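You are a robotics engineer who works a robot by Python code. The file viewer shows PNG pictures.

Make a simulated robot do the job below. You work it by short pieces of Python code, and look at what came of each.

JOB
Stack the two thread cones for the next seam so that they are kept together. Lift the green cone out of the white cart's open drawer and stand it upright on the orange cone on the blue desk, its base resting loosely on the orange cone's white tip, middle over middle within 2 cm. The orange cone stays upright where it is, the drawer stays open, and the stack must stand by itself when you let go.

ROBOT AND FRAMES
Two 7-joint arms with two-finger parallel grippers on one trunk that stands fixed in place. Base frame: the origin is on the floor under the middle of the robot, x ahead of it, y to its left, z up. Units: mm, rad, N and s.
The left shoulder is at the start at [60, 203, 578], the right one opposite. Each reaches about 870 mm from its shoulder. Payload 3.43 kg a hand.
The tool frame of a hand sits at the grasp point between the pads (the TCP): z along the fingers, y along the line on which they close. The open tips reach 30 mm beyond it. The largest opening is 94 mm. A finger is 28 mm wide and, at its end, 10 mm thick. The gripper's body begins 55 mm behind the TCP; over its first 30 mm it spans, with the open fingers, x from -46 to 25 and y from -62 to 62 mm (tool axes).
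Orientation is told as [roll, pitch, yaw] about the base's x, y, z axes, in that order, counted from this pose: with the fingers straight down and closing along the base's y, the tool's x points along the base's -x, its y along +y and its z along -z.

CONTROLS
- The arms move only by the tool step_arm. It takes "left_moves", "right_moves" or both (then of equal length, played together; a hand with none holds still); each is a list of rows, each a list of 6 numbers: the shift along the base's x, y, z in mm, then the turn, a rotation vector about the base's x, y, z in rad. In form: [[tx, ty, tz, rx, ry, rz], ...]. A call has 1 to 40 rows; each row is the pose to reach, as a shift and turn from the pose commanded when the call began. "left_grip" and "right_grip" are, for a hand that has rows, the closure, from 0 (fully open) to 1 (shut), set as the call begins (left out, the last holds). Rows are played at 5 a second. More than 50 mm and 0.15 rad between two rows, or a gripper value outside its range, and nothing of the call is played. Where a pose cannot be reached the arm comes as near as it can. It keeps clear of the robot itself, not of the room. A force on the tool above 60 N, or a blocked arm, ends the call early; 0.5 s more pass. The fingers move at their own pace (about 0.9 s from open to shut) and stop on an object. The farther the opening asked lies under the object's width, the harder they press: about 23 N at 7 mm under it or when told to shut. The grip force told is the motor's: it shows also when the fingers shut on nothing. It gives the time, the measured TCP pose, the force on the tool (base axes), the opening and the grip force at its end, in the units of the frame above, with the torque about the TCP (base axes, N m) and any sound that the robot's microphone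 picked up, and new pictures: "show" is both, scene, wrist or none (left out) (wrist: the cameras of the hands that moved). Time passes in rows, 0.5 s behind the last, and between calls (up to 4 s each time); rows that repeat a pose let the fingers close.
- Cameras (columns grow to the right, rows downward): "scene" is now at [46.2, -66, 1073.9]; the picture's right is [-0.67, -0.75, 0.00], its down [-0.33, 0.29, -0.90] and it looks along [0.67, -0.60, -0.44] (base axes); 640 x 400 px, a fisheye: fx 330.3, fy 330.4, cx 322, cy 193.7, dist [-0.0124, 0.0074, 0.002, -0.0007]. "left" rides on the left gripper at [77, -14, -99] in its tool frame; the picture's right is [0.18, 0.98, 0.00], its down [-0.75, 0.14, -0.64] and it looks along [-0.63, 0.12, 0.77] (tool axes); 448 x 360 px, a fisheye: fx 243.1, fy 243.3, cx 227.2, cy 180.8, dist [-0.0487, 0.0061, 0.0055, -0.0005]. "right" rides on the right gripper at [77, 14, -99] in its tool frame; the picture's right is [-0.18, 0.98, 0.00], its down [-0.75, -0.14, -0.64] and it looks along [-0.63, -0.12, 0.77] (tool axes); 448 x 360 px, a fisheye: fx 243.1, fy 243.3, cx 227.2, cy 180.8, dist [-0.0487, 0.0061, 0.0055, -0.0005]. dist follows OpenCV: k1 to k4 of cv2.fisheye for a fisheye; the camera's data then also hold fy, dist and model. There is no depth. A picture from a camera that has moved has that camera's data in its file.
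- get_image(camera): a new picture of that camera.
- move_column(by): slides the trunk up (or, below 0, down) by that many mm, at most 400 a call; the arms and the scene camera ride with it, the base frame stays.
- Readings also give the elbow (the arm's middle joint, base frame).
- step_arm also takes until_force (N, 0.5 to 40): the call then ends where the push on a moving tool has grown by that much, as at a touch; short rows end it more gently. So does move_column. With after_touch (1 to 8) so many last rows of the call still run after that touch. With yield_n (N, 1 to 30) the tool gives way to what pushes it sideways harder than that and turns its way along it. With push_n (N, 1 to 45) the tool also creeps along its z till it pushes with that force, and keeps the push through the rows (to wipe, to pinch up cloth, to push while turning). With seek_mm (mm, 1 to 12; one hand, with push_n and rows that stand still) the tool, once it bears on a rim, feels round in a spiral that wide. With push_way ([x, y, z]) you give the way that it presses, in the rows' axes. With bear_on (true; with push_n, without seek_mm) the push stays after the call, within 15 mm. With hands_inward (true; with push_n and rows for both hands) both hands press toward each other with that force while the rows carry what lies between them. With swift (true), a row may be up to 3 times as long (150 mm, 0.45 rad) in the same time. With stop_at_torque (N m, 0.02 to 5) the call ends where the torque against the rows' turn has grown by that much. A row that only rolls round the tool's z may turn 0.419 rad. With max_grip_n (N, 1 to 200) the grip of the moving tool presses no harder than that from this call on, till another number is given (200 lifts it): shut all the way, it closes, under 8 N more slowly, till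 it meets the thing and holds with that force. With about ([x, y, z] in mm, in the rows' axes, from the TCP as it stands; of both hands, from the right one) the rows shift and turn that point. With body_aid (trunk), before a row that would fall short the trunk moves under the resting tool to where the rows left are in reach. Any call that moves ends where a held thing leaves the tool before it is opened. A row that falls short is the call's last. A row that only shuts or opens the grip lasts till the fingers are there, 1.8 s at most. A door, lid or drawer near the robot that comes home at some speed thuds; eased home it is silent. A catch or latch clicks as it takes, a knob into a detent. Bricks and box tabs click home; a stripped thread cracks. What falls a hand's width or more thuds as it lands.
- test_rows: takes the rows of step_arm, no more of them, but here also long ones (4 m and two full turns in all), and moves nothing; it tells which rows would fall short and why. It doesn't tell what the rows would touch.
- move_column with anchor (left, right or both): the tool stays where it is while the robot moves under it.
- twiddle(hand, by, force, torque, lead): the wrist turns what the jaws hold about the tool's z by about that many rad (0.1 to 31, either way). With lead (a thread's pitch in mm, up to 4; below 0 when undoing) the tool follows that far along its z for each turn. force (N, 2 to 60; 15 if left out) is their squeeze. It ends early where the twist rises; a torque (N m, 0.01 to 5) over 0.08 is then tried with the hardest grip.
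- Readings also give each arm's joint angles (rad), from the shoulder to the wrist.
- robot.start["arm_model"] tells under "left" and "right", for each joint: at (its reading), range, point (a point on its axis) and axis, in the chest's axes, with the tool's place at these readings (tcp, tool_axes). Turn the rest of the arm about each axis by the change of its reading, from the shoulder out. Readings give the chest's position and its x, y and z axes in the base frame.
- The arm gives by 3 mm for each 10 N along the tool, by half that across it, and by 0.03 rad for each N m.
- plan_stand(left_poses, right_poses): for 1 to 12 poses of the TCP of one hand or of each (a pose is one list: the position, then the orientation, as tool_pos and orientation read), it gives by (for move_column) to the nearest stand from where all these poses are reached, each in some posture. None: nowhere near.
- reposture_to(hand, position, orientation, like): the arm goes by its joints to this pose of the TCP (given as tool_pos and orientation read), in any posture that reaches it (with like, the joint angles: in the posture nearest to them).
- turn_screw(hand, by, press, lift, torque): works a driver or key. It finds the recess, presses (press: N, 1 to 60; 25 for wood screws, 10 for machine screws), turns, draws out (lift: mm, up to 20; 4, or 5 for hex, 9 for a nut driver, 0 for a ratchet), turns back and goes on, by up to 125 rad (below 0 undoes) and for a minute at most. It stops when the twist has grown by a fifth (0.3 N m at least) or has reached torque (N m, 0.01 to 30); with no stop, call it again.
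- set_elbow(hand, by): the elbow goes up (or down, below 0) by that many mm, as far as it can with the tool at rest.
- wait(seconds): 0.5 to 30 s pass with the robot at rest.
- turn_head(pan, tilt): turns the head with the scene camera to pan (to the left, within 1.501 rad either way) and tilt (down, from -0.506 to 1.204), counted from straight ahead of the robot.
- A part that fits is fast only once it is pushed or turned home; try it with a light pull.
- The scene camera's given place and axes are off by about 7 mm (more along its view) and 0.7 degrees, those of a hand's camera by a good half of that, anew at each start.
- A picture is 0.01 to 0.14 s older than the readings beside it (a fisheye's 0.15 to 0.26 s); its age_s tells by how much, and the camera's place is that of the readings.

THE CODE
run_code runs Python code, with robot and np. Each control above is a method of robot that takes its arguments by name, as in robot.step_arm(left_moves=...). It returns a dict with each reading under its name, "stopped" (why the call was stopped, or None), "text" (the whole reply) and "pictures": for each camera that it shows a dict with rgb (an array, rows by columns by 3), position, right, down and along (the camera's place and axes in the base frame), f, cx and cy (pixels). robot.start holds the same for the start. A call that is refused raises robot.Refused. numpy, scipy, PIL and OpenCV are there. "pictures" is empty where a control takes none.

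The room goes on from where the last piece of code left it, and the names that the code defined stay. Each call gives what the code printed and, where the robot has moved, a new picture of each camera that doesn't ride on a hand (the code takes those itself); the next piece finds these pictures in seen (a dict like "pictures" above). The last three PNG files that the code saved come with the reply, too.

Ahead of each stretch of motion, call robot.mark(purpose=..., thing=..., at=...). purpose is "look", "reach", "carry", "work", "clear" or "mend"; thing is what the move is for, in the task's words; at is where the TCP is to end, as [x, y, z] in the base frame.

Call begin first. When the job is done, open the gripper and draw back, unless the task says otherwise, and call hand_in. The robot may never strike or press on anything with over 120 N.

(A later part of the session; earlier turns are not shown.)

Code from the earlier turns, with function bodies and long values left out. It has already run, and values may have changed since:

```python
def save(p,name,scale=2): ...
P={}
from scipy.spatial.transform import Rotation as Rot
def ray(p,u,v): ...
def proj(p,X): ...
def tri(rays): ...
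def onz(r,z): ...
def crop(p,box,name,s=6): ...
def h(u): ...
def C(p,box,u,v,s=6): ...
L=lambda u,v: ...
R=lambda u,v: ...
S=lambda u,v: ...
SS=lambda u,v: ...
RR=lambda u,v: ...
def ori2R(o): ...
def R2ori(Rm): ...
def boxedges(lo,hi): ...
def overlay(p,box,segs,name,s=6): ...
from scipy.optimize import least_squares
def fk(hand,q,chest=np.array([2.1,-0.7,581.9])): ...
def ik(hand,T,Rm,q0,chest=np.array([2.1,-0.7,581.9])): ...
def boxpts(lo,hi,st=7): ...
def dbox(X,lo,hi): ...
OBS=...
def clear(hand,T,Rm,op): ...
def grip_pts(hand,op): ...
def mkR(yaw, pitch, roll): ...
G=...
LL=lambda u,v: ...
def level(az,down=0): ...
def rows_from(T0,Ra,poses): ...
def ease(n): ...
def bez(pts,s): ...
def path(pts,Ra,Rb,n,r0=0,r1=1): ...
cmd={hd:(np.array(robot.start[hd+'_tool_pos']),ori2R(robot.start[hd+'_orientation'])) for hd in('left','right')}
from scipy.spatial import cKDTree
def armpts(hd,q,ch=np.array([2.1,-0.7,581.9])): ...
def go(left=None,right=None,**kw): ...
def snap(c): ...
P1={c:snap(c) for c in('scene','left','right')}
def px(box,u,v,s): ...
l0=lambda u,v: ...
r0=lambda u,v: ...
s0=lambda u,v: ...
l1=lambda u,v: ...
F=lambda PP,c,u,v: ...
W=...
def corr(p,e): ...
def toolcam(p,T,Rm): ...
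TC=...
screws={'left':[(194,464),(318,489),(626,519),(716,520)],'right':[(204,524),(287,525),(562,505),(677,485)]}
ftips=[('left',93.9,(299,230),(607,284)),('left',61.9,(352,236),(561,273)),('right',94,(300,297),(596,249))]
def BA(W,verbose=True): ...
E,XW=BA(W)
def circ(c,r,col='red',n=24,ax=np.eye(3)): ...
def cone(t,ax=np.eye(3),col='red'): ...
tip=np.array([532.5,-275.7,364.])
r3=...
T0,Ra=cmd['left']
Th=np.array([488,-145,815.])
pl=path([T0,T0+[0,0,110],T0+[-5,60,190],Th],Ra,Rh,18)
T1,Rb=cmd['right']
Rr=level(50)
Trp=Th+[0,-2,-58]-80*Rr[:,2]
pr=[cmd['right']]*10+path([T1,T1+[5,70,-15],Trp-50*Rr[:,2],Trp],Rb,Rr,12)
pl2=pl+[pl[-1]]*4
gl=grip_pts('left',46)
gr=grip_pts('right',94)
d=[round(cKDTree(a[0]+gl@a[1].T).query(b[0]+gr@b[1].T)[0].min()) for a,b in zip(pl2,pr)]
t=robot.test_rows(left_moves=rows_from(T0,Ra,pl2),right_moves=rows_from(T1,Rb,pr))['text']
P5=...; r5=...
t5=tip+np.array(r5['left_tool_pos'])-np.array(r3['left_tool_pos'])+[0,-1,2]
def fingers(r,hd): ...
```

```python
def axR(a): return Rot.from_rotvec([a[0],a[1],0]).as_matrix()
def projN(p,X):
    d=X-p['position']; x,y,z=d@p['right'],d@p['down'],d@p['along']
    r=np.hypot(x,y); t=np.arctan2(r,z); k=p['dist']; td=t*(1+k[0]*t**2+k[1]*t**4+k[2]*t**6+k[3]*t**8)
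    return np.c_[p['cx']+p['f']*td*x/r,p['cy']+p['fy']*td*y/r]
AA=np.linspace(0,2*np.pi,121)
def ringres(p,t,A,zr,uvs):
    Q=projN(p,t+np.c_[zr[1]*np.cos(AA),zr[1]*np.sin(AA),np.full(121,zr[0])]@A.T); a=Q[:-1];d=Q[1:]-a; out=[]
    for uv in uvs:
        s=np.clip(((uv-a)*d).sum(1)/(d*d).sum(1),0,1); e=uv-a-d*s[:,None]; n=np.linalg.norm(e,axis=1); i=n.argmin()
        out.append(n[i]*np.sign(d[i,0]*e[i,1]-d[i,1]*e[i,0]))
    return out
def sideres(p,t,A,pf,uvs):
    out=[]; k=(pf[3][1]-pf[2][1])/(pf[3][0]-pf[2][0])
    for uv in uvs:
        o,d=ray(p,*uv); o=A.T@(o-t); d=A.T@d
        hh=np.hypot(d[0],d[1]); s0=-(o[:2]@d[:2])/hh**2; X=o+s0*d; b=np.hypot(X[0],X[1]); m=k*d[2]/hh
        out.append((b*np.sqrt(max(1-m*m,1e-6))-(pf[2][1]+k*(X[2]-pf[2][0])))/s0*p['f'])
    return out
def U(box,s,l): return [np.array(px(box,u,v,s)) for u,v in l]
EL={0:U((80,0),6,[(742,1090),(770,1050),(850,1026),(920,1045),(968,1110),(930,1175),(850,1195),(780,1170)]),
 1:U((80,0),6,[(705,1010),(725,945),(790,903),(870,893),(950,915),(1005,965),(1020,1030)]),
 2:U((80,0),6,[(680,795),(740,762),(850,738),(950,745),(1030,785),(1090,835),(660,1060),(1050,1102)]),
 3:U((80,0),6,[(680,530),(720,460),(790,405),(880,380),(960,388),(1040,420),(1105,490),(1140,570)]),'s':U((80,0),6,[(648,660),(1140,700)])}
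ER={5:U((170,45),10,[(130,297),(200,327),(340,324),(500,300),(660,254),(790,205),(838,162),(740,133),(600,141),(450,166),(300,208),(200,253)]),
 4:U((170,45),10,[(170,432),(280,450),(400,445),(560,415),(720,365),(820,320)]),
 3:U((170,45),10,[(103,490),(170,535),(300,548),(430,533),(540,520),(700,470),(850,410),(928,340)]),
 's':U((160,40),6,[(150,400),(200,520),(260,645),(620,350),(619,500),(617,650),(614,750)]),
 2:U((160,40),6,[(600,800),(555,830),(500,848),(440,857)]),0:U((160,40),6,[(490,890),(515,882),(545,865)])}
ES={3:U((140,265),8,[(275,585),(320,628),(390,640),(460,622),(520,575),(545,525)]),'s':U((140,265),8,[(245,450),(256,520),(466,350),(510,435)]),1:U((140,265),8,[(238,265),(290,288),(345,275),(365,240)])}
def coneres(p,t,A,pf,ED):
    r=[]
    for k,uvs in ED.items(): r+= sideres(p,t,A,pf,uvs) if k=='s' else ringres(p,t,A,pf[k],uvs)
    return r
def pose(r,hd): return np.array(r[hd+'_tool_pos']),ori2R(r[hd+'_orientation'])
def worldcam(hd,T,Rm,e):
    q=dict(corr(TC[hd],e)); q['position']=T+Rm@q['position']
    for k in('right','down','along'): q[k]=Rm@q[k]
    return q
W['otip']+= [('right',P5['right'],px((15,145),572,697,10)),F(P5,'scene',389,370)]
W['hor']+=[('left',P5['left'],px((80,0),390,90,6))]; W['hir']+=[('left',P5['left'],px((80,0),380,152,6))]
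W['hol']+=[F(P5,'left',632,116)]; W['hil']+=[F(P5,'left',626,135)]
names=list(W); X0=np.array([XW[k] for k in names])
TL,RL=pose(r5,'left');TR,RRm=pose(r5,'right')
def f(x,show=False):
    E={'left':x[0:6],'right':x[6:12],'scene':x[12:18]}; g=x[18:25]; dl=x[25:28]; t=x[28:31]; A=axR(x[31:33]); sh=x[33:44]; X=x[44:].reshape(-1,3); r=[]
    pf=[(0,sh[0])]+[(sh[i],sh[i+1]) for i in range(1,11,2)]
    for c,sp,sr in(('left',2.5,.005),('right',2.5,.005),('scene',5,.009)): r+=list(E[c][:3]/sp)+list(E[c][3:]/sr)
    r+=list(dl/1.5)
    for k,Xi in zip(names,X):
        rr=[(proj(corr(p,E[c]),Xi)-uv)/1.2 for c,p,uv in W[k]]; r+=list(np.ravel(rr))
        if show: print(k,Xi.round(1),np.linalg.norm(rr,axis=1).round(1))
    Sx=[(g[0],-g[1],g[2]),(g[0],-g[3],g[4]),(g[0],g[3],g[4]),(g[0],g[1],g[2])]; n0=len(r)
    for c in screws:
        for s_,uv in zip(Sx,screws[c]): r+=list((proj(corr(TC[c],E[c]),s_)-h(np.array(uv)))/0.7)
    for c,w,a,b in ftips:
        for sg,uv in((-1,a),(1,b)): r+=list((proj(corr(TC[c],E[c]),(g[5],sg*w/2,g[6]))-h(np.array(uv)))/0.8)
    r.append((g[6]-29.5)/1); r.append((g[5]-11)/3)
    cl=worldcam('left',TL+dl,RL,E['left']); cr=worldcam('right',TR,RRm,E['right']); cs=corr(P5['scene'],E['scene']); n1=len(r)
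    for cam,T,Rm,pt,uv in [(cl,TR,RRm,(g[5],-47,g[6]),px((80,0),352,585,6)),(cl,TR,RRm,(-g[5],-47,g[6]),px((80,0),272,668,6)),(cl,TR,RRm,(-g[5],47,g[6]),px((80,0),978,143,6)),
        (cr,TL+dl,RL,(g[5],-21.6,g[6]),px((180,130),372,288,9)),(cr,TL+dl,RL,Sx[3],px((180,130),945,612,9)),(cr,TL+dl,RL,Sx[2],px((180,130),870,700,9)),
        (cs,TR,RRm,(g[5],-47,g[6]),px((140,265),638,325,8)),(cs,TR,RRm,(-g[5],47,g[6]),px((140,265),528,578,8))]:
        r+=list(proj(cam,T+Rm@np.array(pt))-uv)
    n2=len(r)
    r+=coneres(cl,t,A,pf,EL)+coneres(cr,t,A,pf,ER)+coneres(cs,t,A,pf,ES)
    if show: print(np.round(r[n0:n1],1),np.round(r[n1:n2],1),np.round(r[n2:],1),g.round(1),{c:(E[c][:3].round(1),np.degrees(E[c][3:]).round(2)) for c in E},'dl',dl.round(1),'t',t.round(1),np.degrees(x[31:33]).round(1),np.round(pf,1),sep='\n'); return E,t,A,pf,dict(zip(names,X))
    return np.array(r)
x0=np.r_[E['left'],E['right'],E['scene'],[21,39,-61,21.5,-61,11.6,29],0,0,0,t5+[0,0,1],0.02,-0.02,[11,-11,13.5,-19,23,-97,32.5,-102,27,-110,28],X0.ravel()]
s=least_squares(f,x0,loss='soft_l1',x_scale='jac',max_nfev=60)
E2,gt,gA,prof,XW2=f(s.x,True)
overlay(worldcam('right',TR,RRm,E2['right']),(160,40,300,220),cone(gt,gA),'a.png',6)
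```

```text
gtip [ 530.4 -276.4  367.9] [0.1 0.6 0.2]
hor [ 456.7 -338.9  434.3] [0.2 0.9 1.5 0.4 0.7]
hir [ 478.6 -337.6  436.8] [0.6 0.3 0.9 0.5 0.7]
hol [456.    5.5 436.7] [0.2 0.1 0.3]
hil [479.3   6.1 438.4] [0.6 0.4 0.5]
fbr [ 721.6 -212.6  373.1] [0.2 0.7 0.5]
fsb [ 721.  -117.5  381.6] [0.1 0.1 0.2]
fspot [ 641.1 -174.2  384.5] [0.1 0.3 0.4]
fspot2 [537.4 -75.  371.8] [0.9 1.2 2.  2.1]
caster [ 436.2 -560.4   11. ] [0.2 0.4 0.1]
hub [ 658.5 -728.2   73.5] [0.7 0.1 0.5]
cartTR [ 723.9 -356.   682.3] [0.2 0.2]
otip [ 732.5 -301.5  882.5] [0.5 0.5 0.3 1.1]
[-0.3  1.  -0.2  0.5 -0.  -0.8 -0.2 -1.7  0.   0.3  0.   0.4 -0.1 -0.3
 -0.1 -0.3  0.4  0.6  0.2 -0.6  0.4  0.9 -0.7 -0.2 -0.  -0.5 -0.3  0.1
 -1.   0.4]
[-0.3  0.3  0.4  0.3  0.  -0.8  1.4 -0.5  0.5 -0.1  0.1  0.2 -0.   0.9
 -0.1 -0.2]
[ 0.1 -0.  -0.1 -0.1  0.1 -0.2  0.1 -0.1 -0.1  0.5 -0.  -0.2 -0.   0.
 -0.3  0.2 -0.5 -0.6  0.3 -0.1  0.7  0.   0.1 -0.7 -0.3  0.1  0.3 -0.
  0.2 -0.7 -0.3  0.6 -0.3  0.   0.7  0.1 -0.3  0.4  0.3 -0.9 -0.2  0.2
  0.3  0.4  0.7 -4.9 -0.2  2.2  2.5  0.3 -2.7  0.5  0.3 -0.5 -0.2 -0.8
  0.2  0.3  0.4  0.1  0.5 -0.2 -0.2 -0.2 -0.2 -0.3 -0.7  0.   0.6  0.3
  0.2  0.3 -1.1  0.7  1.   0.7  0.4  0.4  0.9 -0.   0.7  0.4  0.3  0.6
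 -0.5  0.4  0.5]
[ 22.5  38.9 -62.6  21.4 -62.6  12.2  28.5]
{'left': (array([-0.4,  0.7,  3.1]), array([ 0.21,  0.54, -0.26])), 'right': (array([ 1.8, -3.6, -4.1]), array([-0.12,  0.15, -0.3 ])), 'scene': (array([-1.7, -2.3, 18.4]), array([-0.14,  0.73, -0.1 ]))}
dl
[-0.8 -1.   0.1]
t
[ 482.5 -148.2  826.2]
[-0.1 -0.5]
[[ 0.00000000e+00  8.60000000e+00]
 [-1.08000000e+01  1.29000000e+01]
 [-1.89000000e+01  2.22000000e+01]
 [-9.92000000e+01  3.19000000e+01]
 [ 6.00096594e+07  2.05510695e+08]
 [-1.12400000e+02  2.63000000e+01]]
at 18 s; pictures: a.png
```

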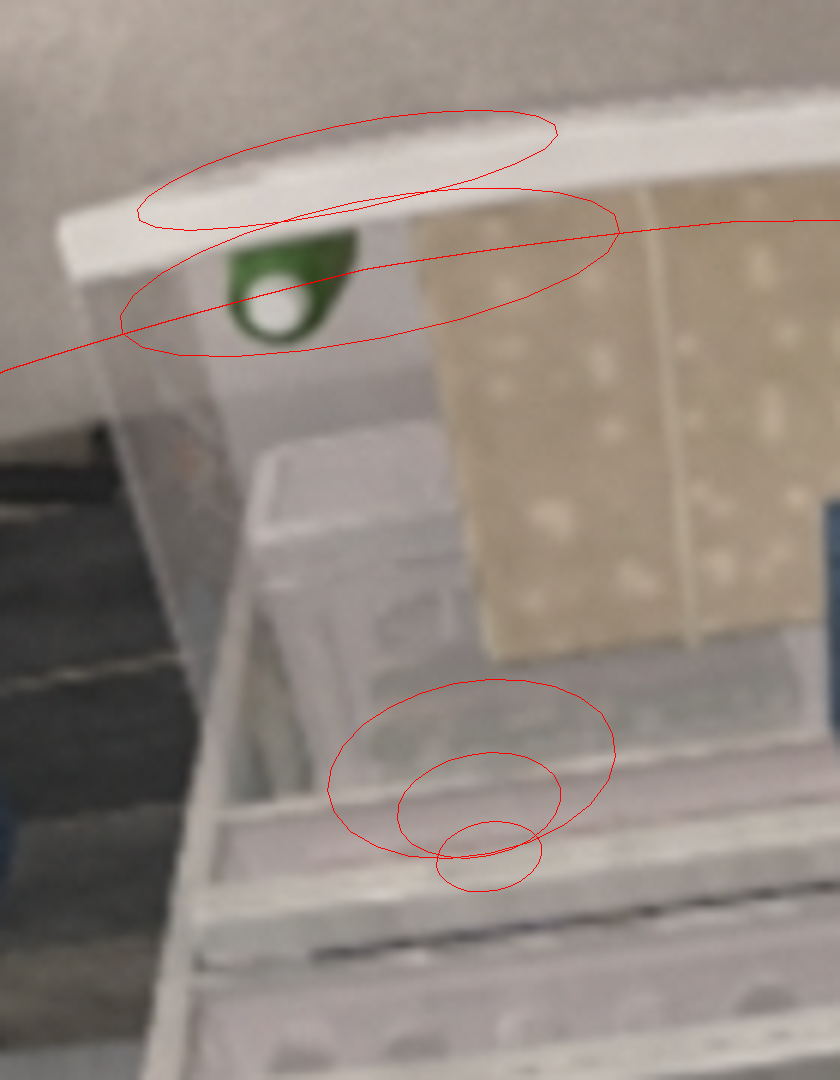

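```python
prof=[tuple(map(float,p)) for p in prof]; prof[4]=(-104.,26.); prof[0]=(0,9.)
E=E2
ax=gt+gA[:,2]*(757-gt[2]); Tt=ax-4*Rr[:,2]
T1,Rb=cmd['right']; Tc=T1+(Tt-TR)
pr=path([T1,Tc],Rb,Rr,8)
t=robot.test_rows(right_moves=rows_from(T1,Rb,pr))['text']; print(Tt,Rr.T@(Tt-TR),t)
if 'every row' in t:
    robot.mark(purpose='reach',thing='green cone',at=list(map(float,Tt)))
    r6=go(None,pr,right_grip=0.15)
    P6={c:snap(c) for c in('scene','left','right')}
    save(P6['left'],'a.png'); overlay(corr(P6['right'],E['right']),(0,0,448,360),cone(gt,gA),'b.png',2)
```

```text
[ 480.57438034 -151.3017555   757.00268431] [ 0.19731569  2.10176176 74.33936581] every row is in reach
clock: 20.0
left_tool_pos: [487.4, -145.4, 812.3]
left_orientation: [-0.049, -0.042, 0.068]
left_wrist_force: [0.1, 0.1, -1.6]
left_ft_torque: [-0.01, 0.03, 0.01]
left_grip_width: 43.2
left_gripper_force: 21.4
left_joint angles: [-0.754, 0.836, 0.108, 0.895, -0.318, 1.609, 0.913]
left_elbow: [262.3, 91.0, 945.3]
right_tool_pos: [482.0, -151.0, 755.0]
right_orientation: [-2.549, -1.571, -2.865]
right_wrist_force: [0.1, -0.6, -0.1]
right_ft_torque: [-0.01, 0.02, 0.03]
right_grip_width: 79.9
right_gripper_force: 0.0
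right_joint angles: [-1.677, -1.091, -1.442, 2.384, 0.522, -0.052, -1.887]
right_elbow: [128.1, -537.0, 739.9]
right joints allow a turn about the tool's z of: [5.934, -3.142]
trunk travel left (down, up): [-245.0, 5.0]
chest position: [0.5, -1.0, 693.3]
chest axes: [[1.0, 0.0, -0.0023], [0.0, 1.0, 0.0018], [0.0023, -0.0018, 1.0]]
head pan, tilt: [-0.728, 0.454]
at 20 s; pictures: scene, a.png, b.png
```

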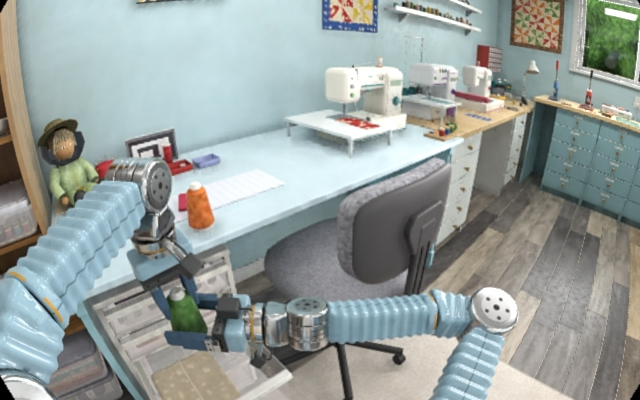

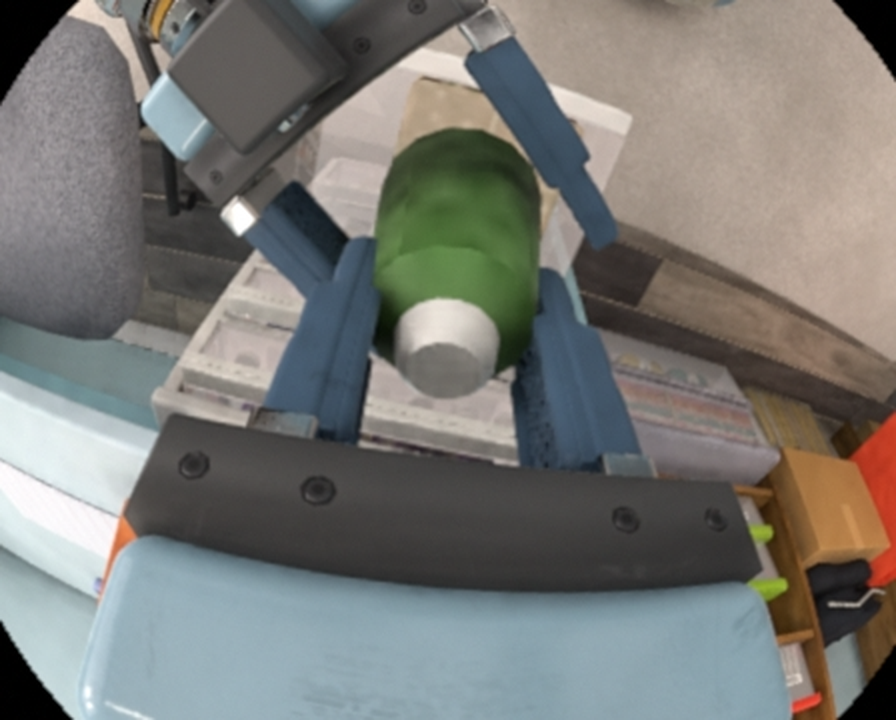

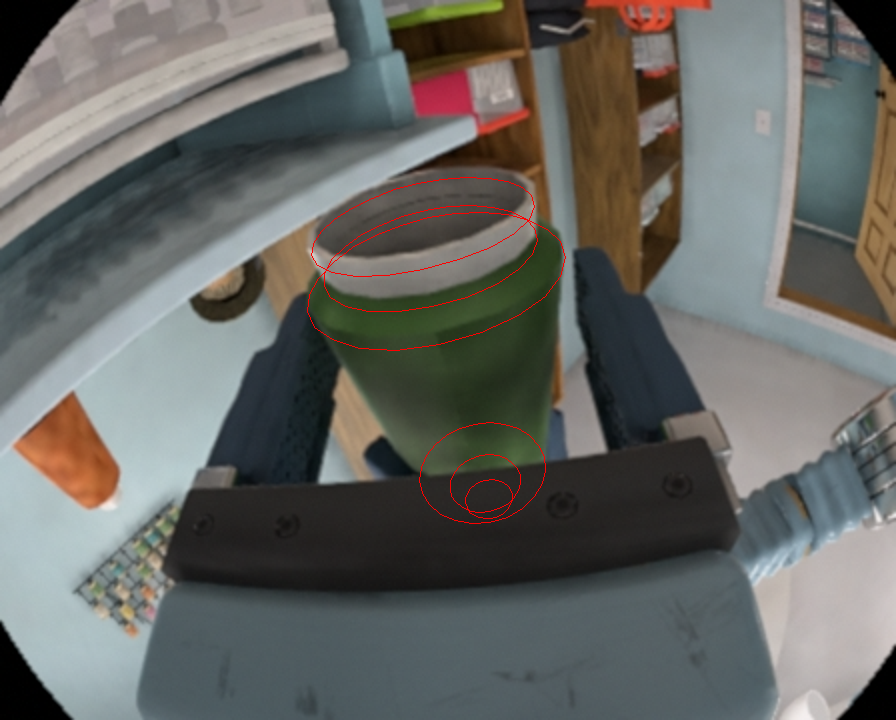

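```python
r7=go(None,[cmd['right']]*2,right_grip=1.0)
P7={c:snap(c) for c in('left','right')}
save(P7['left'],'a.png'); overlay(corr(P7['right'],E['right']),(0,0,448,360),cone(gt,gA),'b.png',2)
ot=XW2['otip']; cs=corr(P5['scene'],E['scene'])
print('desk edge',[onz(ray(cs,h(u),h(v)),770) for u,v in[(400,490),(500,450),(620,402)]])
```

```text
clock: 21.0
left_tool_pos: [487.5, -145.6, 812.1]
left_orientation: [-0.052, -0.043, 0.068]
left_wrist_force: [1.8, -1.8, 1.5]
left_mean force: [1.19, -0.74, -0.02]
left_ft_torque: [-0.04, -0.03, 0.0]
left_grip_width: 43.2
left_gripper_force: 21.8
left_joint angles: [-0.754, 0.836, 0.108, 0.894, -0.318, 1.609, 0.911]
left_elbow: [262.3, 91.0, 945.3]
right_tool_pos: [480.0, -151.2, 755.1]
right_orientation: [2.17, -1.569, -1.296]
right_wrist_force: [-1.6, 1.2, -0.3]
right_mean force: [-0.83, 0.67, 0.03]
right_ft_torque: [-0.01, -0.01, 0.01]
right_grip_width: 57.0
right_gripper_force: 23.0
right_joint angles: [-1.676, -1.091, -1.442, 2.386, 0.522, -0.049, -1.885]
right_elbow: [128.1, -537.0, 739.9]
right joints allow a turn about the tool's z of: [5.934, -3.142]
trunk travel left (down, up): [-245.0, 5.0]
chest position: [0.5, -1.0, 693.3]
chest axes: [[1.0, 0.0, -0.0022], [0.0, 1.0, 0.0019], [0.0022, -0.0019, 1.0]]
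head pan, tilt: [-0.728, 0.454]
desk edge [array([ 660.7, -263. ,  770. ]), array([ 660.5, -396.1,  770. ]), array([ 660. , -583.6,  770. ])]
at 21 s; pictures: scene, a.png, b.png
```

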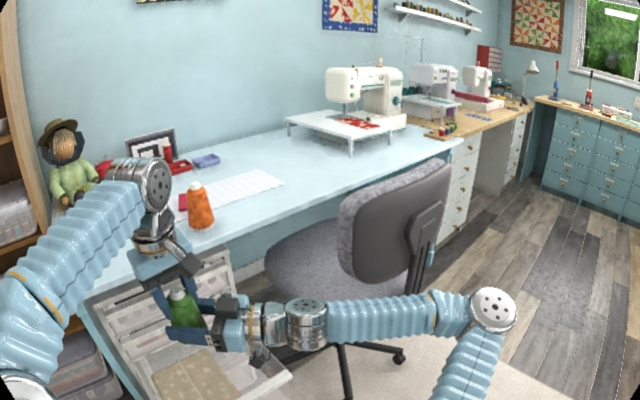

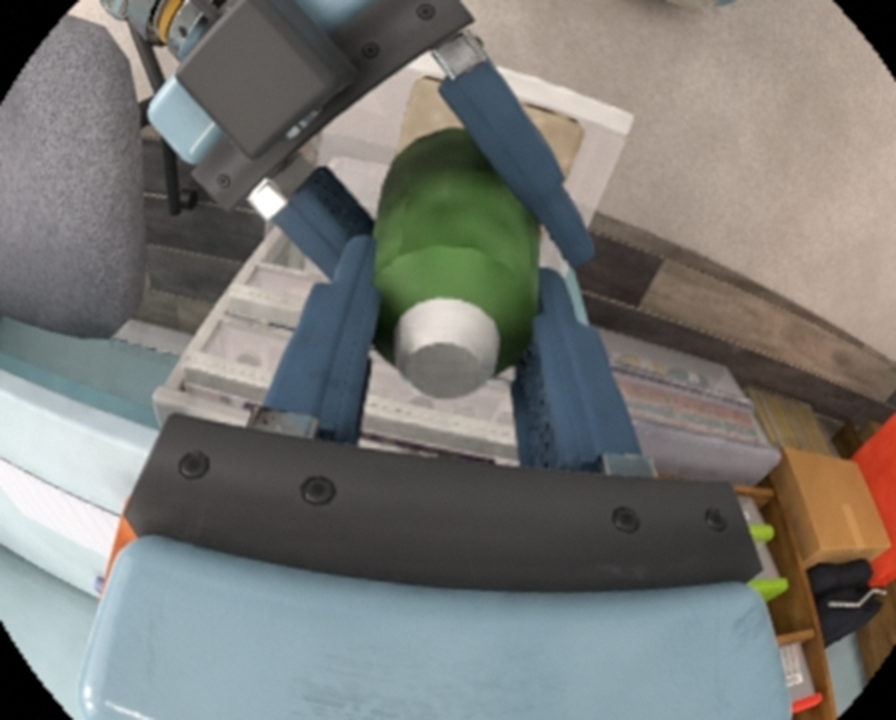

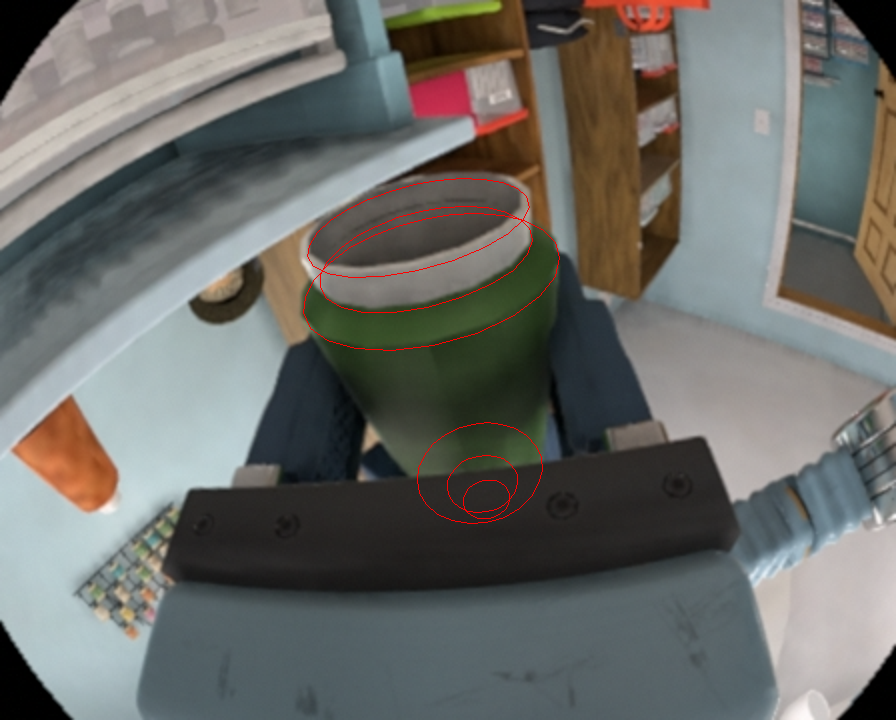

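```python
T0,Ra=cmd['left']; Tl1=np.array([455,-60,885.]); Rl1=mkR(4,16,3)
pl=[cmd['left']]*2+path([T0,T0+[0,0,70],T0+[-8,0,85],Tl1],Ra,Rl1,10,0,0.45)
t=robot.test_rows(left_moves=rows_from(T0,Ra,pl))['text']; print(t)
gl=grip_pts('left',64); gr=pose(r7,'right')[0]+grip_pts('right',57)@Rr.T
cp=np.array([s_[0] for s_ in cone(gt,gA)]); ok=True
for T,Rm in pl:
    X=T+gl@Rm.T; d1=cKDTree(gr).query(X)[0].min(); d2=cKDTree(cp).query(X)[0].min(); ok&=d2>5
    print(T.round(),round(d1),round(d2),round(np.linalg.norm(T-205*Rm[:,2]-[60,202,690])))
if ok and 'every row' in t:
    robot.mark(purpose='clear',thing='green cone',at=list(map(float,Tl1)))
    r8=go(pl,left_grip=0.32)
    P8={c:snap(c) for c in('scene','left','right')}
    overlay(corr(P8['left'],E['left']),(0,0,448,360),cone(gt,gA),'a.png',2); overlay(corr(P8['right'],E['right']),(140,70,300,250),cone(gt,gA),'b.png',6)
```

```text
every row is in reach
[ 488. -145.  815.] 14 8 630
[ 488. -145.  815.] 14 8 630
[ 488. -145.  821.] 19 10 631
[ 488. -145.  835.] 33 10 633
[ 487. -144.  853.] 45 17 635
[ 485. -141.  870.] 57 22 632
[ 481. -134.  882.] 68 27 626
[ 475. -122.  889.] 77 32 621
[ 469. -104.  890.] 85 34 609
[462. -84. 889.] 89 38 595
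[457. -67. 886.] 87 46 582
[455. -60. 885.] 86 50 577
clock: 24.0
left_tool_pos: [455.5, -60.3, 881.7]
left_orientation: [-0.049, -0.28, 0.082]
left_wrist_force: [0.0, 0.1, -0.4]
left_ft_torque: [0.0, -0.01, 0.0]
left_grip_width: 64.5
left_gripper_force: 0.0
left_joint angles: [-0.81, 0.457, 0.044, 1.281, -0.445, 1.463, 0.937]
left_elbow: [187.6, 176.8, 1008.0]
right_tool_pos: [480.3, -151.5, 755.3]
right_orientation: [2.078, -1.567, -1.205]
right_wrist_force: [1.1, -0.3, 0.0]
right_ft_torque: [-0.01, 0.0, 0.01]
right_grip_width: 57.0
right_gripper_force: 22.8
right_joint angles: [-1.676, -1.091, -1.442, 2.384, 0.522, -0.047, -1.883]
right_elbow: [128.1, -537.0, 739.9]
left joints allow a turn about the tool's z of: [4.189, -2.269]
trunk travel left (down, up): [-245.0, 5.0]
chest position: [2.1, 0.0, 692.8]
chest axes: [[1.0, -0.0001, -0.002], [0.0001, 1.0, 0.0015], [0.002, -0.0015, 1.0]]
head pan, tilt: [-0.728, 0.454]
at 24 s; pictures: scene, a.png, b.png
```

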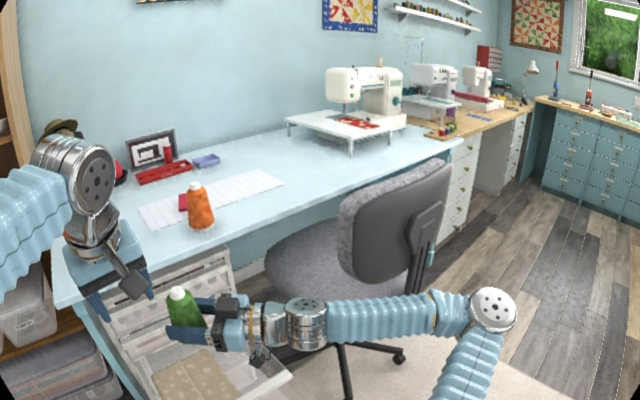

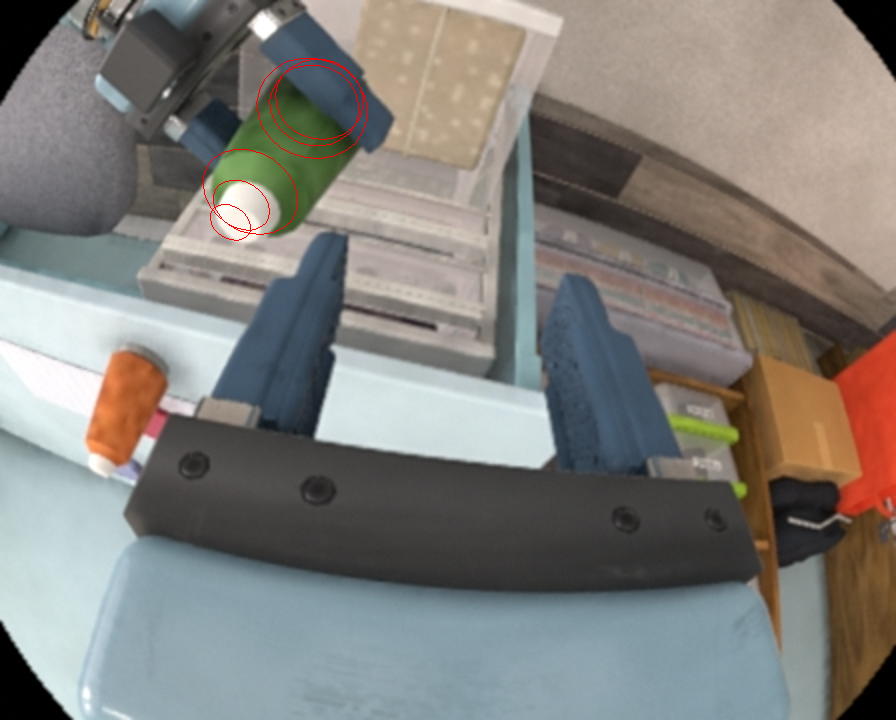

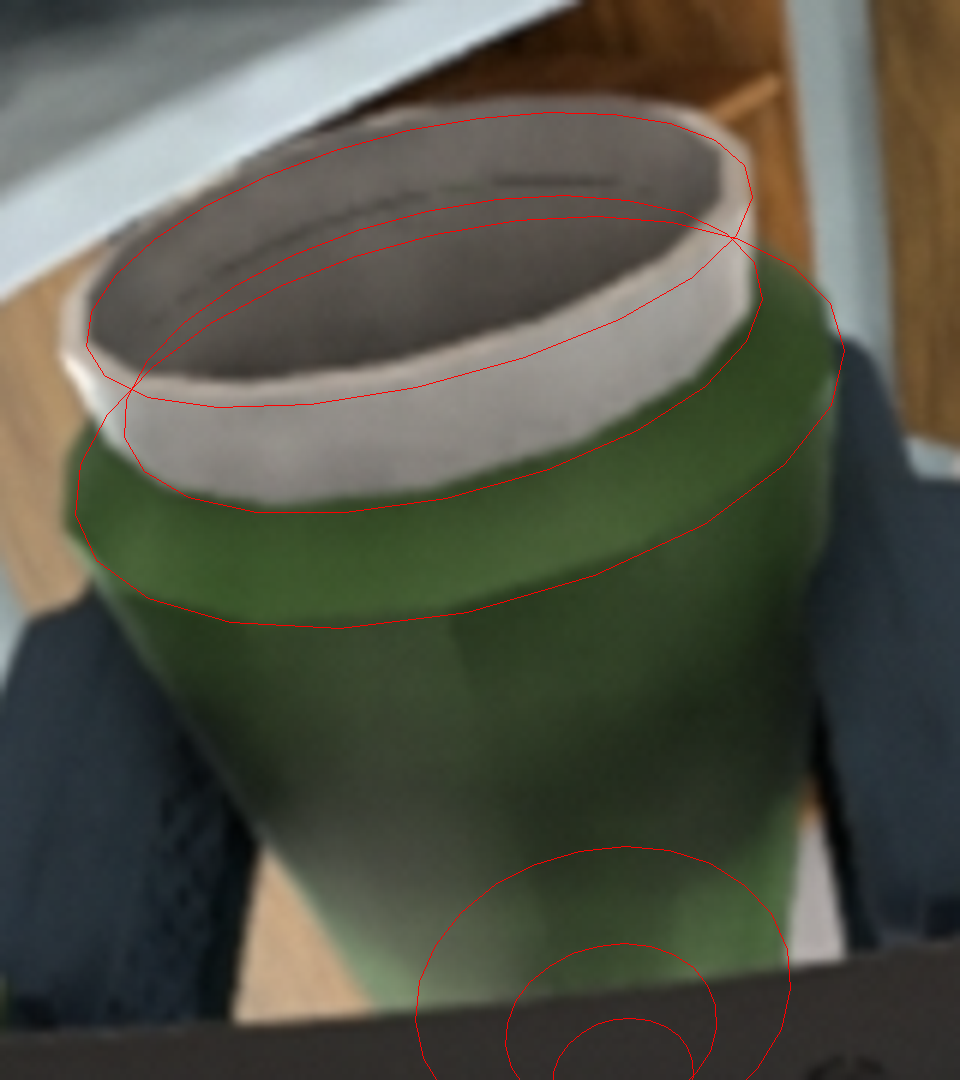

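```python
c1=corr(P1['scene'],E['scene']); c5=corr(P5['scene'],E['scene'])
rr=lambda p,u,v:ray(p,h(u),h(v))
print('bracket top',tri([rr(c1,897,318),rr(c5,884,405)]))
print('pad top-left',tri([rr(c1,722,318),rr(c5,717,428)]))
print('bottom',tri([rr(c1,760,490),rr(c5,748,567)]))
crop(P1['scene'],(320,100,480,300),'a.png',5);crop(P5['scene'],(320,130,480,330),'b.png',5)
# carve the backrest from its outlines
from matplotlib.path import Path as MP
views=[(c1,[(676,400),(676,330),(690,290),(730,268),(875,235),(912,245),(905,350),(885,420),(820,478),(760,492),(715,478),(685,450)],None),
(c5,[(675,500),(675,430),(688,398),(730,375),(875,312),(905,325),(895,420),(875,490),(810,555),(750,569),(710,558),(685,535)],None),
(corr(P['right'],E['right']),[(-400,400),(0,272),(35,253),(70,258),(100,300),(100,335),(60,410),(15,478),(-400,900)],None)]
G=np.stack(np.meshgrid(np.arange(250,700,8),np.arange(-900,-350,8),np.arange(550,1000,8)),-1).reshape(-1,3).astype(float)
m=np.ones(len(G),bool)
for p,poly,_ in views: m&=MP(poly).contains_points(projN(p,G)*2+.5)
BK=G[m]
for z in range(640,1000,40):
    B=BK[(BK[:,2]>=z)&(BK[:,2]<z+40)]
    if len(B): i=B[:,1].argmax(); print(z,'nearest',B[i],'x min',B[:,0].min())
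```

```text
bracket top (array([ 362.9, -747.3,  824.7]), [0.8, 0.8])
pad top-left (array([ 416.6, -498.5,  866.6]), [0.6, 0.6])
bottom (array([ 401.6, -559.3,  661.1]), [1.4, 1.4])
Traceback (most recent call last):
  File "code27", line 9, in <module>
    from matplotlib.path import Path as MP
ModuleNotFoundError: No module named 'matplotlib'
at 24 s; pictures: a.png, b.png
```

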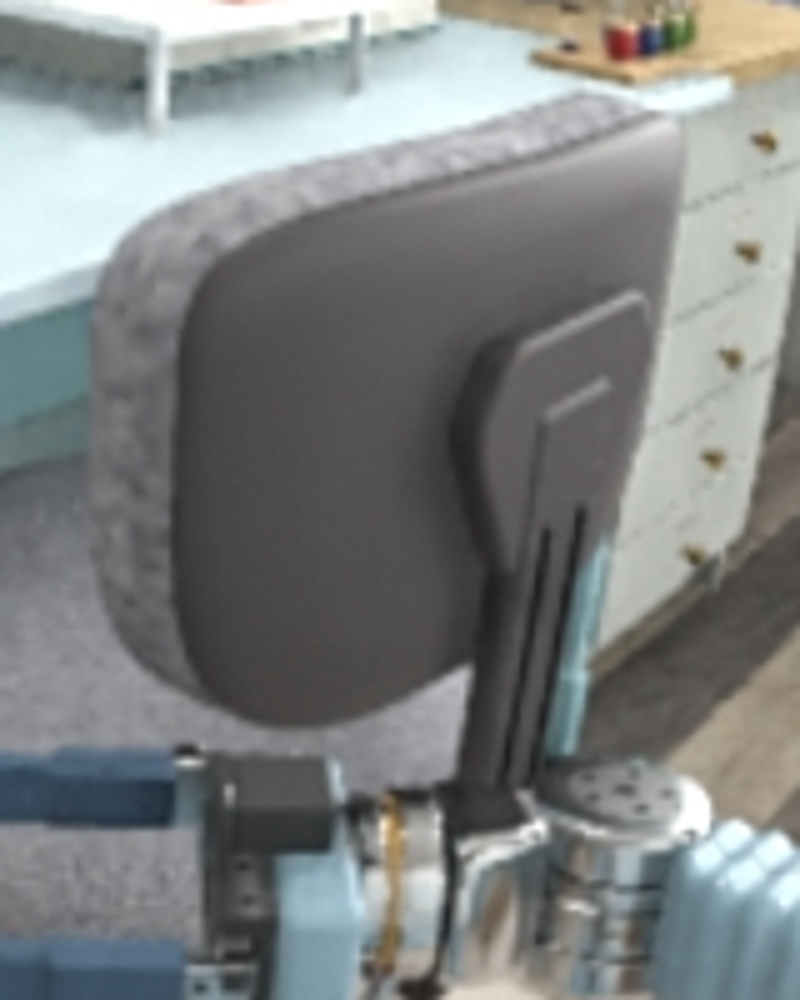

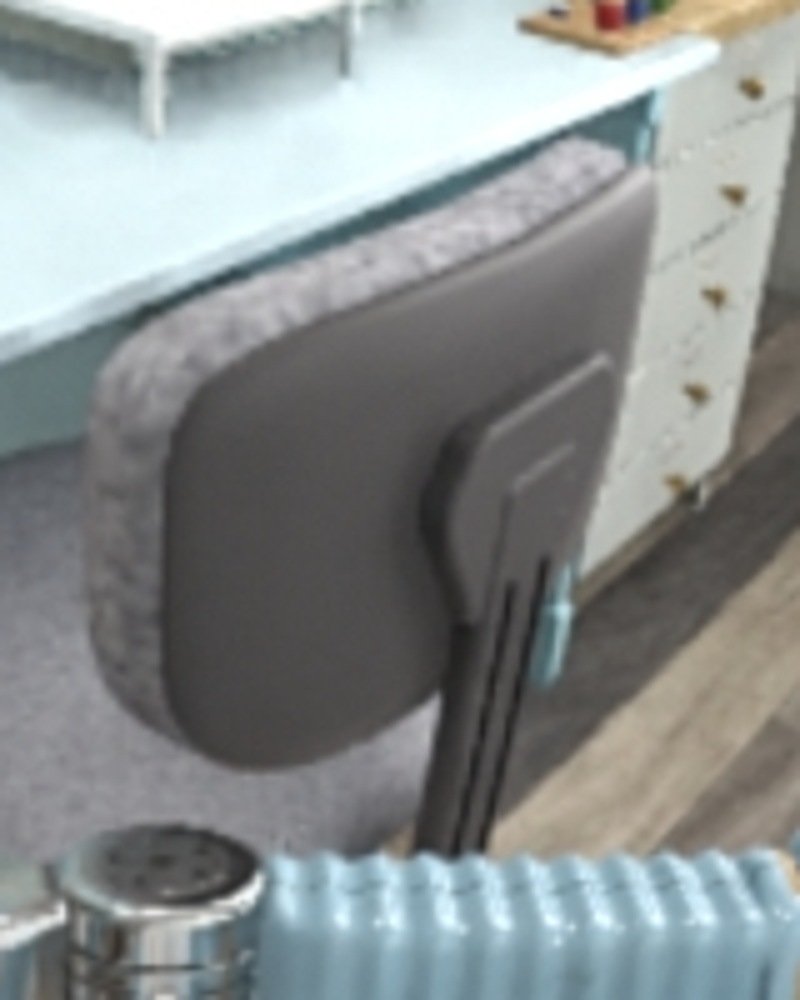

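```python
OBS['chair']=((380,-950,650),(465,-480,910)); OBS['desk']=((660,-1500,735),(1300,140,772))
print('orange by left+scene+right',tri([rr(corr(P8['left'],E['left']),98,471),rr(c5,389,370),ray(corr(P5['right'],E['right']),*px((15,145),572,697,10))]),ot)
T8,R8=pose(r8,'right'); gb=gt+gA[:,2]*prof[5][0]; bT=R8.T@(gb-T8); print('base in tool',bT)
Rp=level(6); Tp=ot+[0,0,20]-Rp@bT
T1,Rb=cmd['right']
pr=path([T1,T1+[30,-70,60],Tp+[-130,0,25],Tp],Rb,Rp,20)
t=robot.test_rows(right_moves=rows_from(T1,Rb,pr+[(Tp-[0,0,40],Rp),(Tp-[0,0,80],Rp)]))['text']; print(Tp,t)
gl=pose(r8,'left')[0]+grip_pts('left',64)@pose(r8,'left')[1].T; KD=cKDTree(gl)
gr=np.vstack([grip_pts('right',57),(cp-T8)@R8]); oc=cKDTree(np.array([s_[0] for s_ in cone(ot)]))
q=np.array(r8['right_joint angles']); ch=np.array(r8['chest position'])
for T,Rm in pr:
    X=T+gr@Rm.T; q,e=ik('right',T,Rm,q,ch); a,J=armpts('right',q,ch)
    print(T.round(),'left',round(KD.query(X)[0].min()),'desk',round(dbox(X,*OBS['desk']).min()),'orange',round(oc.query(X)[0].min()),'chair',round(dbox(a,*OBS['chair']).min()),q.round(2),J[3].round())
```

```text
orange by left+scene+right (array([ 730.8, -299.7,  881. ]), [1.8, 0.6, 1.8]) [ 732.50399256 -301.46624515  882.49225919]
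base in tool [41.5549135  -0.53840116  4.46396991]
[ 728.0081985  -301.39740532  944.04717268] every row is in reach
[ 483. -152.  758.] left 47 desk 127 orange 216 chair 129 [-1.68 -1.08 -1.44  2.37  0.53 -0.05 -1.87] [ 129. -536.  745.]
[ 485. -156.  762.] left 49 desk 125 orange 212 chair 129 [-1.67 -1.07 -1.42  2.37  0.54 -0.05 -1.87] [ 126. -537.  748.]
[ 489. -163.  769.] left 52 desk 122 orange 204 chair 129 [-1.66 -1.05 -1.4   2.36  0.55 -0.06 -1.86] [ 122. -536.  754.]
[ 494. -172.  778.] left 54 desk 117 orange 194 chair 128 [-1.64 -1.03 -1.38  2.35  0.56 -0.07 -1.85] [ 117. -535.  762.]
[ 501. -183.  791.] left 61 desk 110 orange 181 chair 127 [-1.63 -1.   -1.35  2.32  0.58 -0.08 -1.83] [ 112. -534.  772.]
[ 510. -196.  806.] left 64 desk 104 orange 167 chair 125 [-1.61 -0.96 -1.32  2.29  0.6  -0.09 -1.81] [ 108. -531.  786.]
[ 521. -210.  823.] left 73 desk 98 orange 152 chair 121 [-1.6  -0.91 -1.3   2.25  0.63 -0.1  -1.79] [ 104. -526.  802.]
[ 535. -224.  843.] left 90 desk 97 orange 139 chair 116 [-1.6  -0.86 -1.28  2.19  0.66 -0.1  -1.77] [ 103. -519.  820.]
[ 550. -238.  863.] left 109 desk 94 orange 121 chair 111 [-1.6  -0.8  -1.28  2.12  0.69 -0.11 -1.75] [ 104. -511.  839.]
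[ 568. -252.  882.] left 128 desk 93 orange 101 chair 106 [-1.62 -0.74 -1.3   2.05  0.72 -0.11 -1.73] [ 108. -500.  857.]
[ 587. -264.  901.] left 141 desk 97 orange 84 chair 101 [-1.66 -0.68 -1.33  1.97  0.74 -0.12 -1.71] [ 115. -489.  875.]
[ 608. -275.  916.] left 151 desk 105 orange 72 chair 96 [-1.72 -0.63 -1.39  1.89  0.77 -0.13 -1.7 ] [ 125. -476.  889.]
[ 629. -284.  929.] left 162 desk 116 orange 58 chair 96 [-1.8  -0.58 -1.47  1.8   0.79 -0.14 -1.69] [ 139. -464.  901.]
[ 650. -291.  938.] left 170 desk 115 orange 45 chair 95 [-1.9  -0.56 -1.57  1.72  0.82 -0.16 -1.7 ] [ 154. -453.  908.]
[ 670. -296.  944.] left 177 desk 104 orange 30 chair 96 [-2.01 -0.55 -1.66  1.65  0.84 -0.19 -1.71] [ 170. -443.  912.]
[ 689. -299.  946.] left 185 desk 94 orange 23 chair 96 [-2.1  -0.55 -1.74  1.59  0.86 -0.22 -1.73] [ 186. -435.  912.]
[ 705. -301.  947.] left 184 desk 86 orange 23 chair 94 [-2.19 -0.57 -1.81  1.53  0.87 -0.26 -1.75] [ 201. -429.  909.]
[ 717. -301.  946.] left 181 desk 80 orange 23 chair 91 [-2.24 -0.6  -1.83  1.49  0.88 -0.29 -1.79] [ 214. -426.  903.]
[ 725. -301.  945.] left 178 desk 76 orange 25 chair 74 [-2.24 -0.72 -1.7   1.46  0.95 -0.4  -2.  ] [ 232. -439.  874.]
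[ 728. -301.  944.] left 177 desk 75 orange 26 chair 64 [-2.24 -0.82 -1.59  1.45  0.96 -0.49 -2.14] [ 246. -447.  849.]
at 24 s; pictures: scene
```

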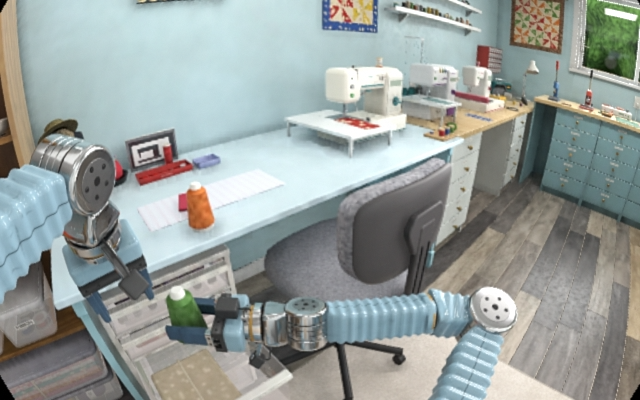

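```python
ot=np.array([732.,-301,882]); Rp=level(-3); Tp=ot+[0,0,20]-Rp@bT
pr=path([T1,T1+[30,-70,60],Tp+[-130,0,25],Tp],Rb,Rp,20)
t=robot.test_rows(right_moves=rows_from(T1,Rb,pr+[(Tp-[0,0,40],Rp),(Tp-[0,0,80],Rp)]))['text']; print(Tp,t)
dmin=min(KD.query(T+gr@Rm.T)[0].min() for T,Rm in pr); print(dmin)
if 'every row' in t and dmin>25:
    robot.mark(purpose='carry',thing='green cone',at=list(map(float,Tp)))
    r9=go(None,pr)
    P9={c:snap(c) for c in('scene','left','right')}
    T9,R9=pose(r9,'right'); g9=T9+R9@R8.T@(gt-T8); A9=R9@R8.T@gA
    overlay(corr(P9['left'],E['left']),(0,160,110,320),cone(g9,A9)+cone(ot,col='blue'),'a.png',7); overlay(corr(P9['right'],E['right']),(100,0,320,250),cone(g9,A9)+cone(ot,col='blue'),'b.png',5)
```

```text
[ 727.57032555 -300.22871056  943.5549135 ] right hand would fall short: row 19, 20 (row 19: joint 1 at its end (1 is at the shoulder); short by 4.0 mm and 0.017 rad; another posture of the arm reaches the last pose; with body_aid the robot looks for a place from which the rows are in reach)
46.80499335171282
at 24 s; pictures: scene
```

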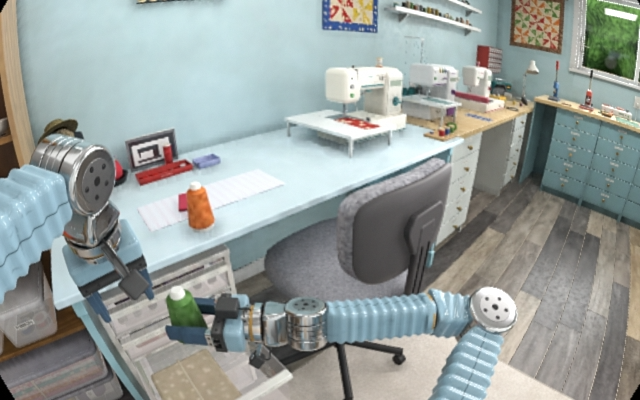

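```python
OBS['chair']=((400,-950,650),(465,-482,905))
def ikj(hand,T,Rm,q0,j,val,ch):
    def f(q):
        p,Rq,_=fk(hand,q,ch); return np.r_[p-T,200*Rot.from_matrix(Rq@Rm.T).as_rotvec(),300*(q[j]-val),0.5*(q-q0)]
    s=least_squares(f,q0); return s.x,np.linalg.norm(s.fun[:7])
for az in (-3,6,14):
    Rp=level(az); Tp=ot+[0,0,20]-Rp@bT; qq=q.copy(); print('az',az)
    for j2 in (-0.6,-0.8,-1.0,-1.2,-1.4):
        qq,e=ikj('right',Tp,Rp,qq,1,j2,ch); a,J=armpts('right',qq,ch)
        print('  ',qq.round(2),round(e,1),J[3].round(),'chair',round(dbox(a,*OBS['chair']).min()))
for az in (0,2,4,6,8,10,14):
    Rp=level(az); Tp=ot+[0,0,20]-Rp@bT
    pr=path([T1,T1+[30,-70,60],Tp+[-130,0,25],Tp],Rb,Rp,20)
    r=robot.test_rows(right_moves=rows_from(T1,Rb,pr+[(Tp+[3,0,-z],Rp) for z in(5,10,20,40,60,80)])); print(az,r['text'][:150])
print(r.keys())
```

```text
az -3
   [-2.36 -0.6  -1.91  1.49  0.76 -0.53 -1.65] 0.0 [ 230. -409.  908.] chair 119
   [-2.3  -0.8  -1.63  1.49  0.77 -0.68 -1.92] 0.0 [ 253. -435.  858.] chair 90
   [-2.31 -1.   -1.4   1.49  0.72 -0.83 -2.16] 0.0 [ 280. -443.  805.] chair 74
   [-2.38 -1.2  -1.19  1.49  0.63 -0.97 -2.38] 0.0 [ 312. -432.  752.] chair 75
   [-2.49 -1.4  -0.95  1.49  0.5  -1.1  -2.62] 0.0 [ 345. -398.  702.] chair 94
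az 6
   [-2.3  -0.6  -1.9   1.46  0.84 -0.3  -1.74] 0.0 [ 222. -419.  905.] chair 104
   [-2.24 -0.8  -1.61  1.46  0.95 -0.47 -2.1 ] 0.0 [ 243. -445.  854.] chair 77
   [-2.26 -1.   -1.38  1.46  0.93 -0.65 -2.34] 0.0 [ 270. -453.  801.] chair 62
   [-2.33 -1.2  -1.16  1.46  0.85 -0.82 -2.56] 0.0 [ 302. -443.  749.] chair 59
   [-2.45 -1.4  -0.91  1.46  0.72 -1.   -2.78] 0.0 [ 337. -409.  700.] chair 81
az 14
   [-2.28 -0.6  -1.94  1.4   1.34 -0.09 -2.23] 0.0 [ 220. -422.  903.] chair 90
   [-2.22 -0.8  -1.63  1.4   1.35 -0.31 -2.49] 0.0 [ 239. -449.  852.] chair 65
   [-2.24 -1.   -1.38  1.4   1.24 -0.51 -2.64] 0.0 [ 265. -458.  800.] chair 51
   [-2.31 -1.2  -1.14  1.4   1.11 -0.72 -2.79] 0.0 [ 297. -448.  747.] chair 47
   [-2.44 -1.4  -0.88  1.4   0.94 -0.94 -2.96] 0.0 [ 334. -414.  699.] chair 70
0 right hand would fall short: row 21, 22 (row 21: joint 1 at its end (1 is at the shoulder); short by 6.0 mm and 0.0 rad; another posture of the arm re
2 every row is in reach
4 every row is in reach
6 every row is in reach
8 every row is in reach
10 every row is in reach
14 every row is in reach
dict_keys(['stopped', 'text', 'every row is in reach', 'pictures'])
at 24 s; pictures: scene
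```

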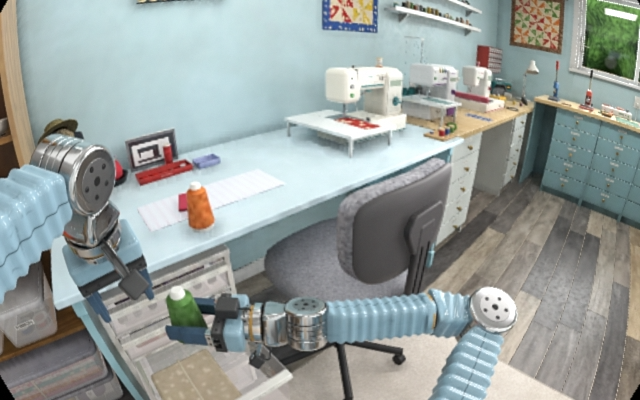

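```python
q8=np.array(r8['right_joint angles']); la,_=armpts('left',np.array(r8['left_joint angles']),ch); KL=cKDTree(la)
for az in (6,15):
  for back in (0,70):
    Rp=level(az); Tp=ot+[0,0,25]-Rp@bT-back*Rp[:,2]; print('az',az,'back',back)
    for j1 in (-1.2,-0.8,-0.4,0,0.4,0.8):
      for w in ([0,-0.3,0],[1.5,-0.2,-1.5],[-1.5,0.2,1.5]):
        qq,e=ikj('right',Tp,Rp,np.r_[j1,0.2,j1,1.5,w],0,j1,ch)
        if e>1: continue
        dl=[];dd=[];do=[];tl=[];dc=[]
        for s_ in np.linspace(0,1,25):
            qi=q8+(qq-q8)*s_; T,Rm,J=fk('right',qi,ch); X=T+gr@Rm.T
            dl.append(KD.query(X)[0].min());dd.append(dbox(X,*OBS['desk']).min());do.append(oc.query(X)[0].min());tl.append(np.degrees(np.arccos(min(1,-Rm[2,0]))));dc.append(dbox(armpts('right',qi,ch)[0],*OBS['chair']).min())
        print('  ',qq.round(2),J[3].round(),'left',round(min(dl)),'desk',round(min(dd)),'orange',round(min(do)),'tilt',round(max(tl)),'chair',round(min(dc))); break
```

```text
az 6 back 0
   [-0.4   0.38 -0.62  1.44 -0.94 -0.36  0.78] [ 212. -270.  992.] left 47 desk 79 orange 30 tilt 10 chair 84
   [ 0.    0.33 -0.07  1.44 -0.77 -0.24  0.42] [ 207. -312.  982.] left 47 desk 79 orange 30 tilt 17 chair 90
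   [ 0.4   0.36  0.48  1.44 -0.27 -0.16 -0.25] [ 206. -350.  965.] left 47 desk 79 orange 30 tilt 26 chair 97
   [ 0.8   0.55  1.15  1.44  0.81 -0.25 -1.64] [ 218. -408.  918.] left 37 desk 79 orange 30 tilt 42 chair 114
az 6 back 70
   [-0.8   0.22 -1.02  1.71 -0.87 -0.42  0.66] [ 147. -274. 1015.] left 47 desk 80 orange 43 tilt 5 chair 102
   [-0.4   0.15 -0.54  1.71 -0.77 -0.34  0.46] [ 142. -304. 1009.] left 47 desk 100 orange 43 tilt 8 chair 101
   [ 0.    0.13 -0.09  1.71 -0.68 -0.3   0.31] [ 140. -321. 1004.] left 47 desk 111 orange 43 tilt 13 chair 96
   [ 0.4   0.13  0.36  1.71 -0.56 -0.26  0.14] [ 139. -336.  998.] left 47 desk 117 orange 43 tilt 20 chair 95
   [ 0.8   0.18  0.83  1.71 -0.34 -0.23 -0.15] [ 139. -357.  988.] left 47 desk 118 orange 43 tilt 27 chair 100
az 15 back 0
   [-0.4   0.44 -0.75  1.37 -1.25 -0.59  1.14] [ 226. -265.  986.] left 47 desk 78 orange 30 tilt 16 chair 61
   [ 0.    0.36 -0.16  1.37 -1.38 -0.41  1.04] [ 215. -314.  977.] left 47 desk 78 orange 30 tilt 20 chair 73
   [ 0.4   0.38  0.4   1.37 -1.49 -0.25  0.98] [ 211. -353.  961.] left 47 desk 78 orange 30 tilt 27 chair 86
   [ 0.8   0.54  1.07  1.37 -0.34  0.02 -0.47] [ 217. -409.  918.] left 47 desk 78 orange 30 tilt 41 chair 100
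az 15 back 70
   [-0.8   0.36 -1.26  1.63 -1.19 -0.74  1.09] [ 176. -247. 1011.] left 47 desk 67 orange 43 tilt 12 chair 71
   [-0.4   0.2  -0.68  1.63 -1.28 -0.54  0.98] [ 156. -301. 1006.] left 47 desk 92 orange 43 tilt 13 chair 74
   [ 0.    0.16 -0.2   1.63 -1.31 -0.46  0.93] [ 151. -324.  999.] left 47 desk 105 orange 43 tilt 17 chair 74
   [ 0.4   0.16  0.26  1.63 -1.33 -0.4   0.89] [ 148. -342.  993.] left 47 desk 112 orange 43 tilt 22 chair 77
   [ 0.8   0.2   0.74  1.63 -1.35 -0.31  0.83] [ 145. -365.  982.] left 47 desk 114 orange 43 tilt 29 chair 86
at 24 s; pictures: none, as the robot has not moved
```

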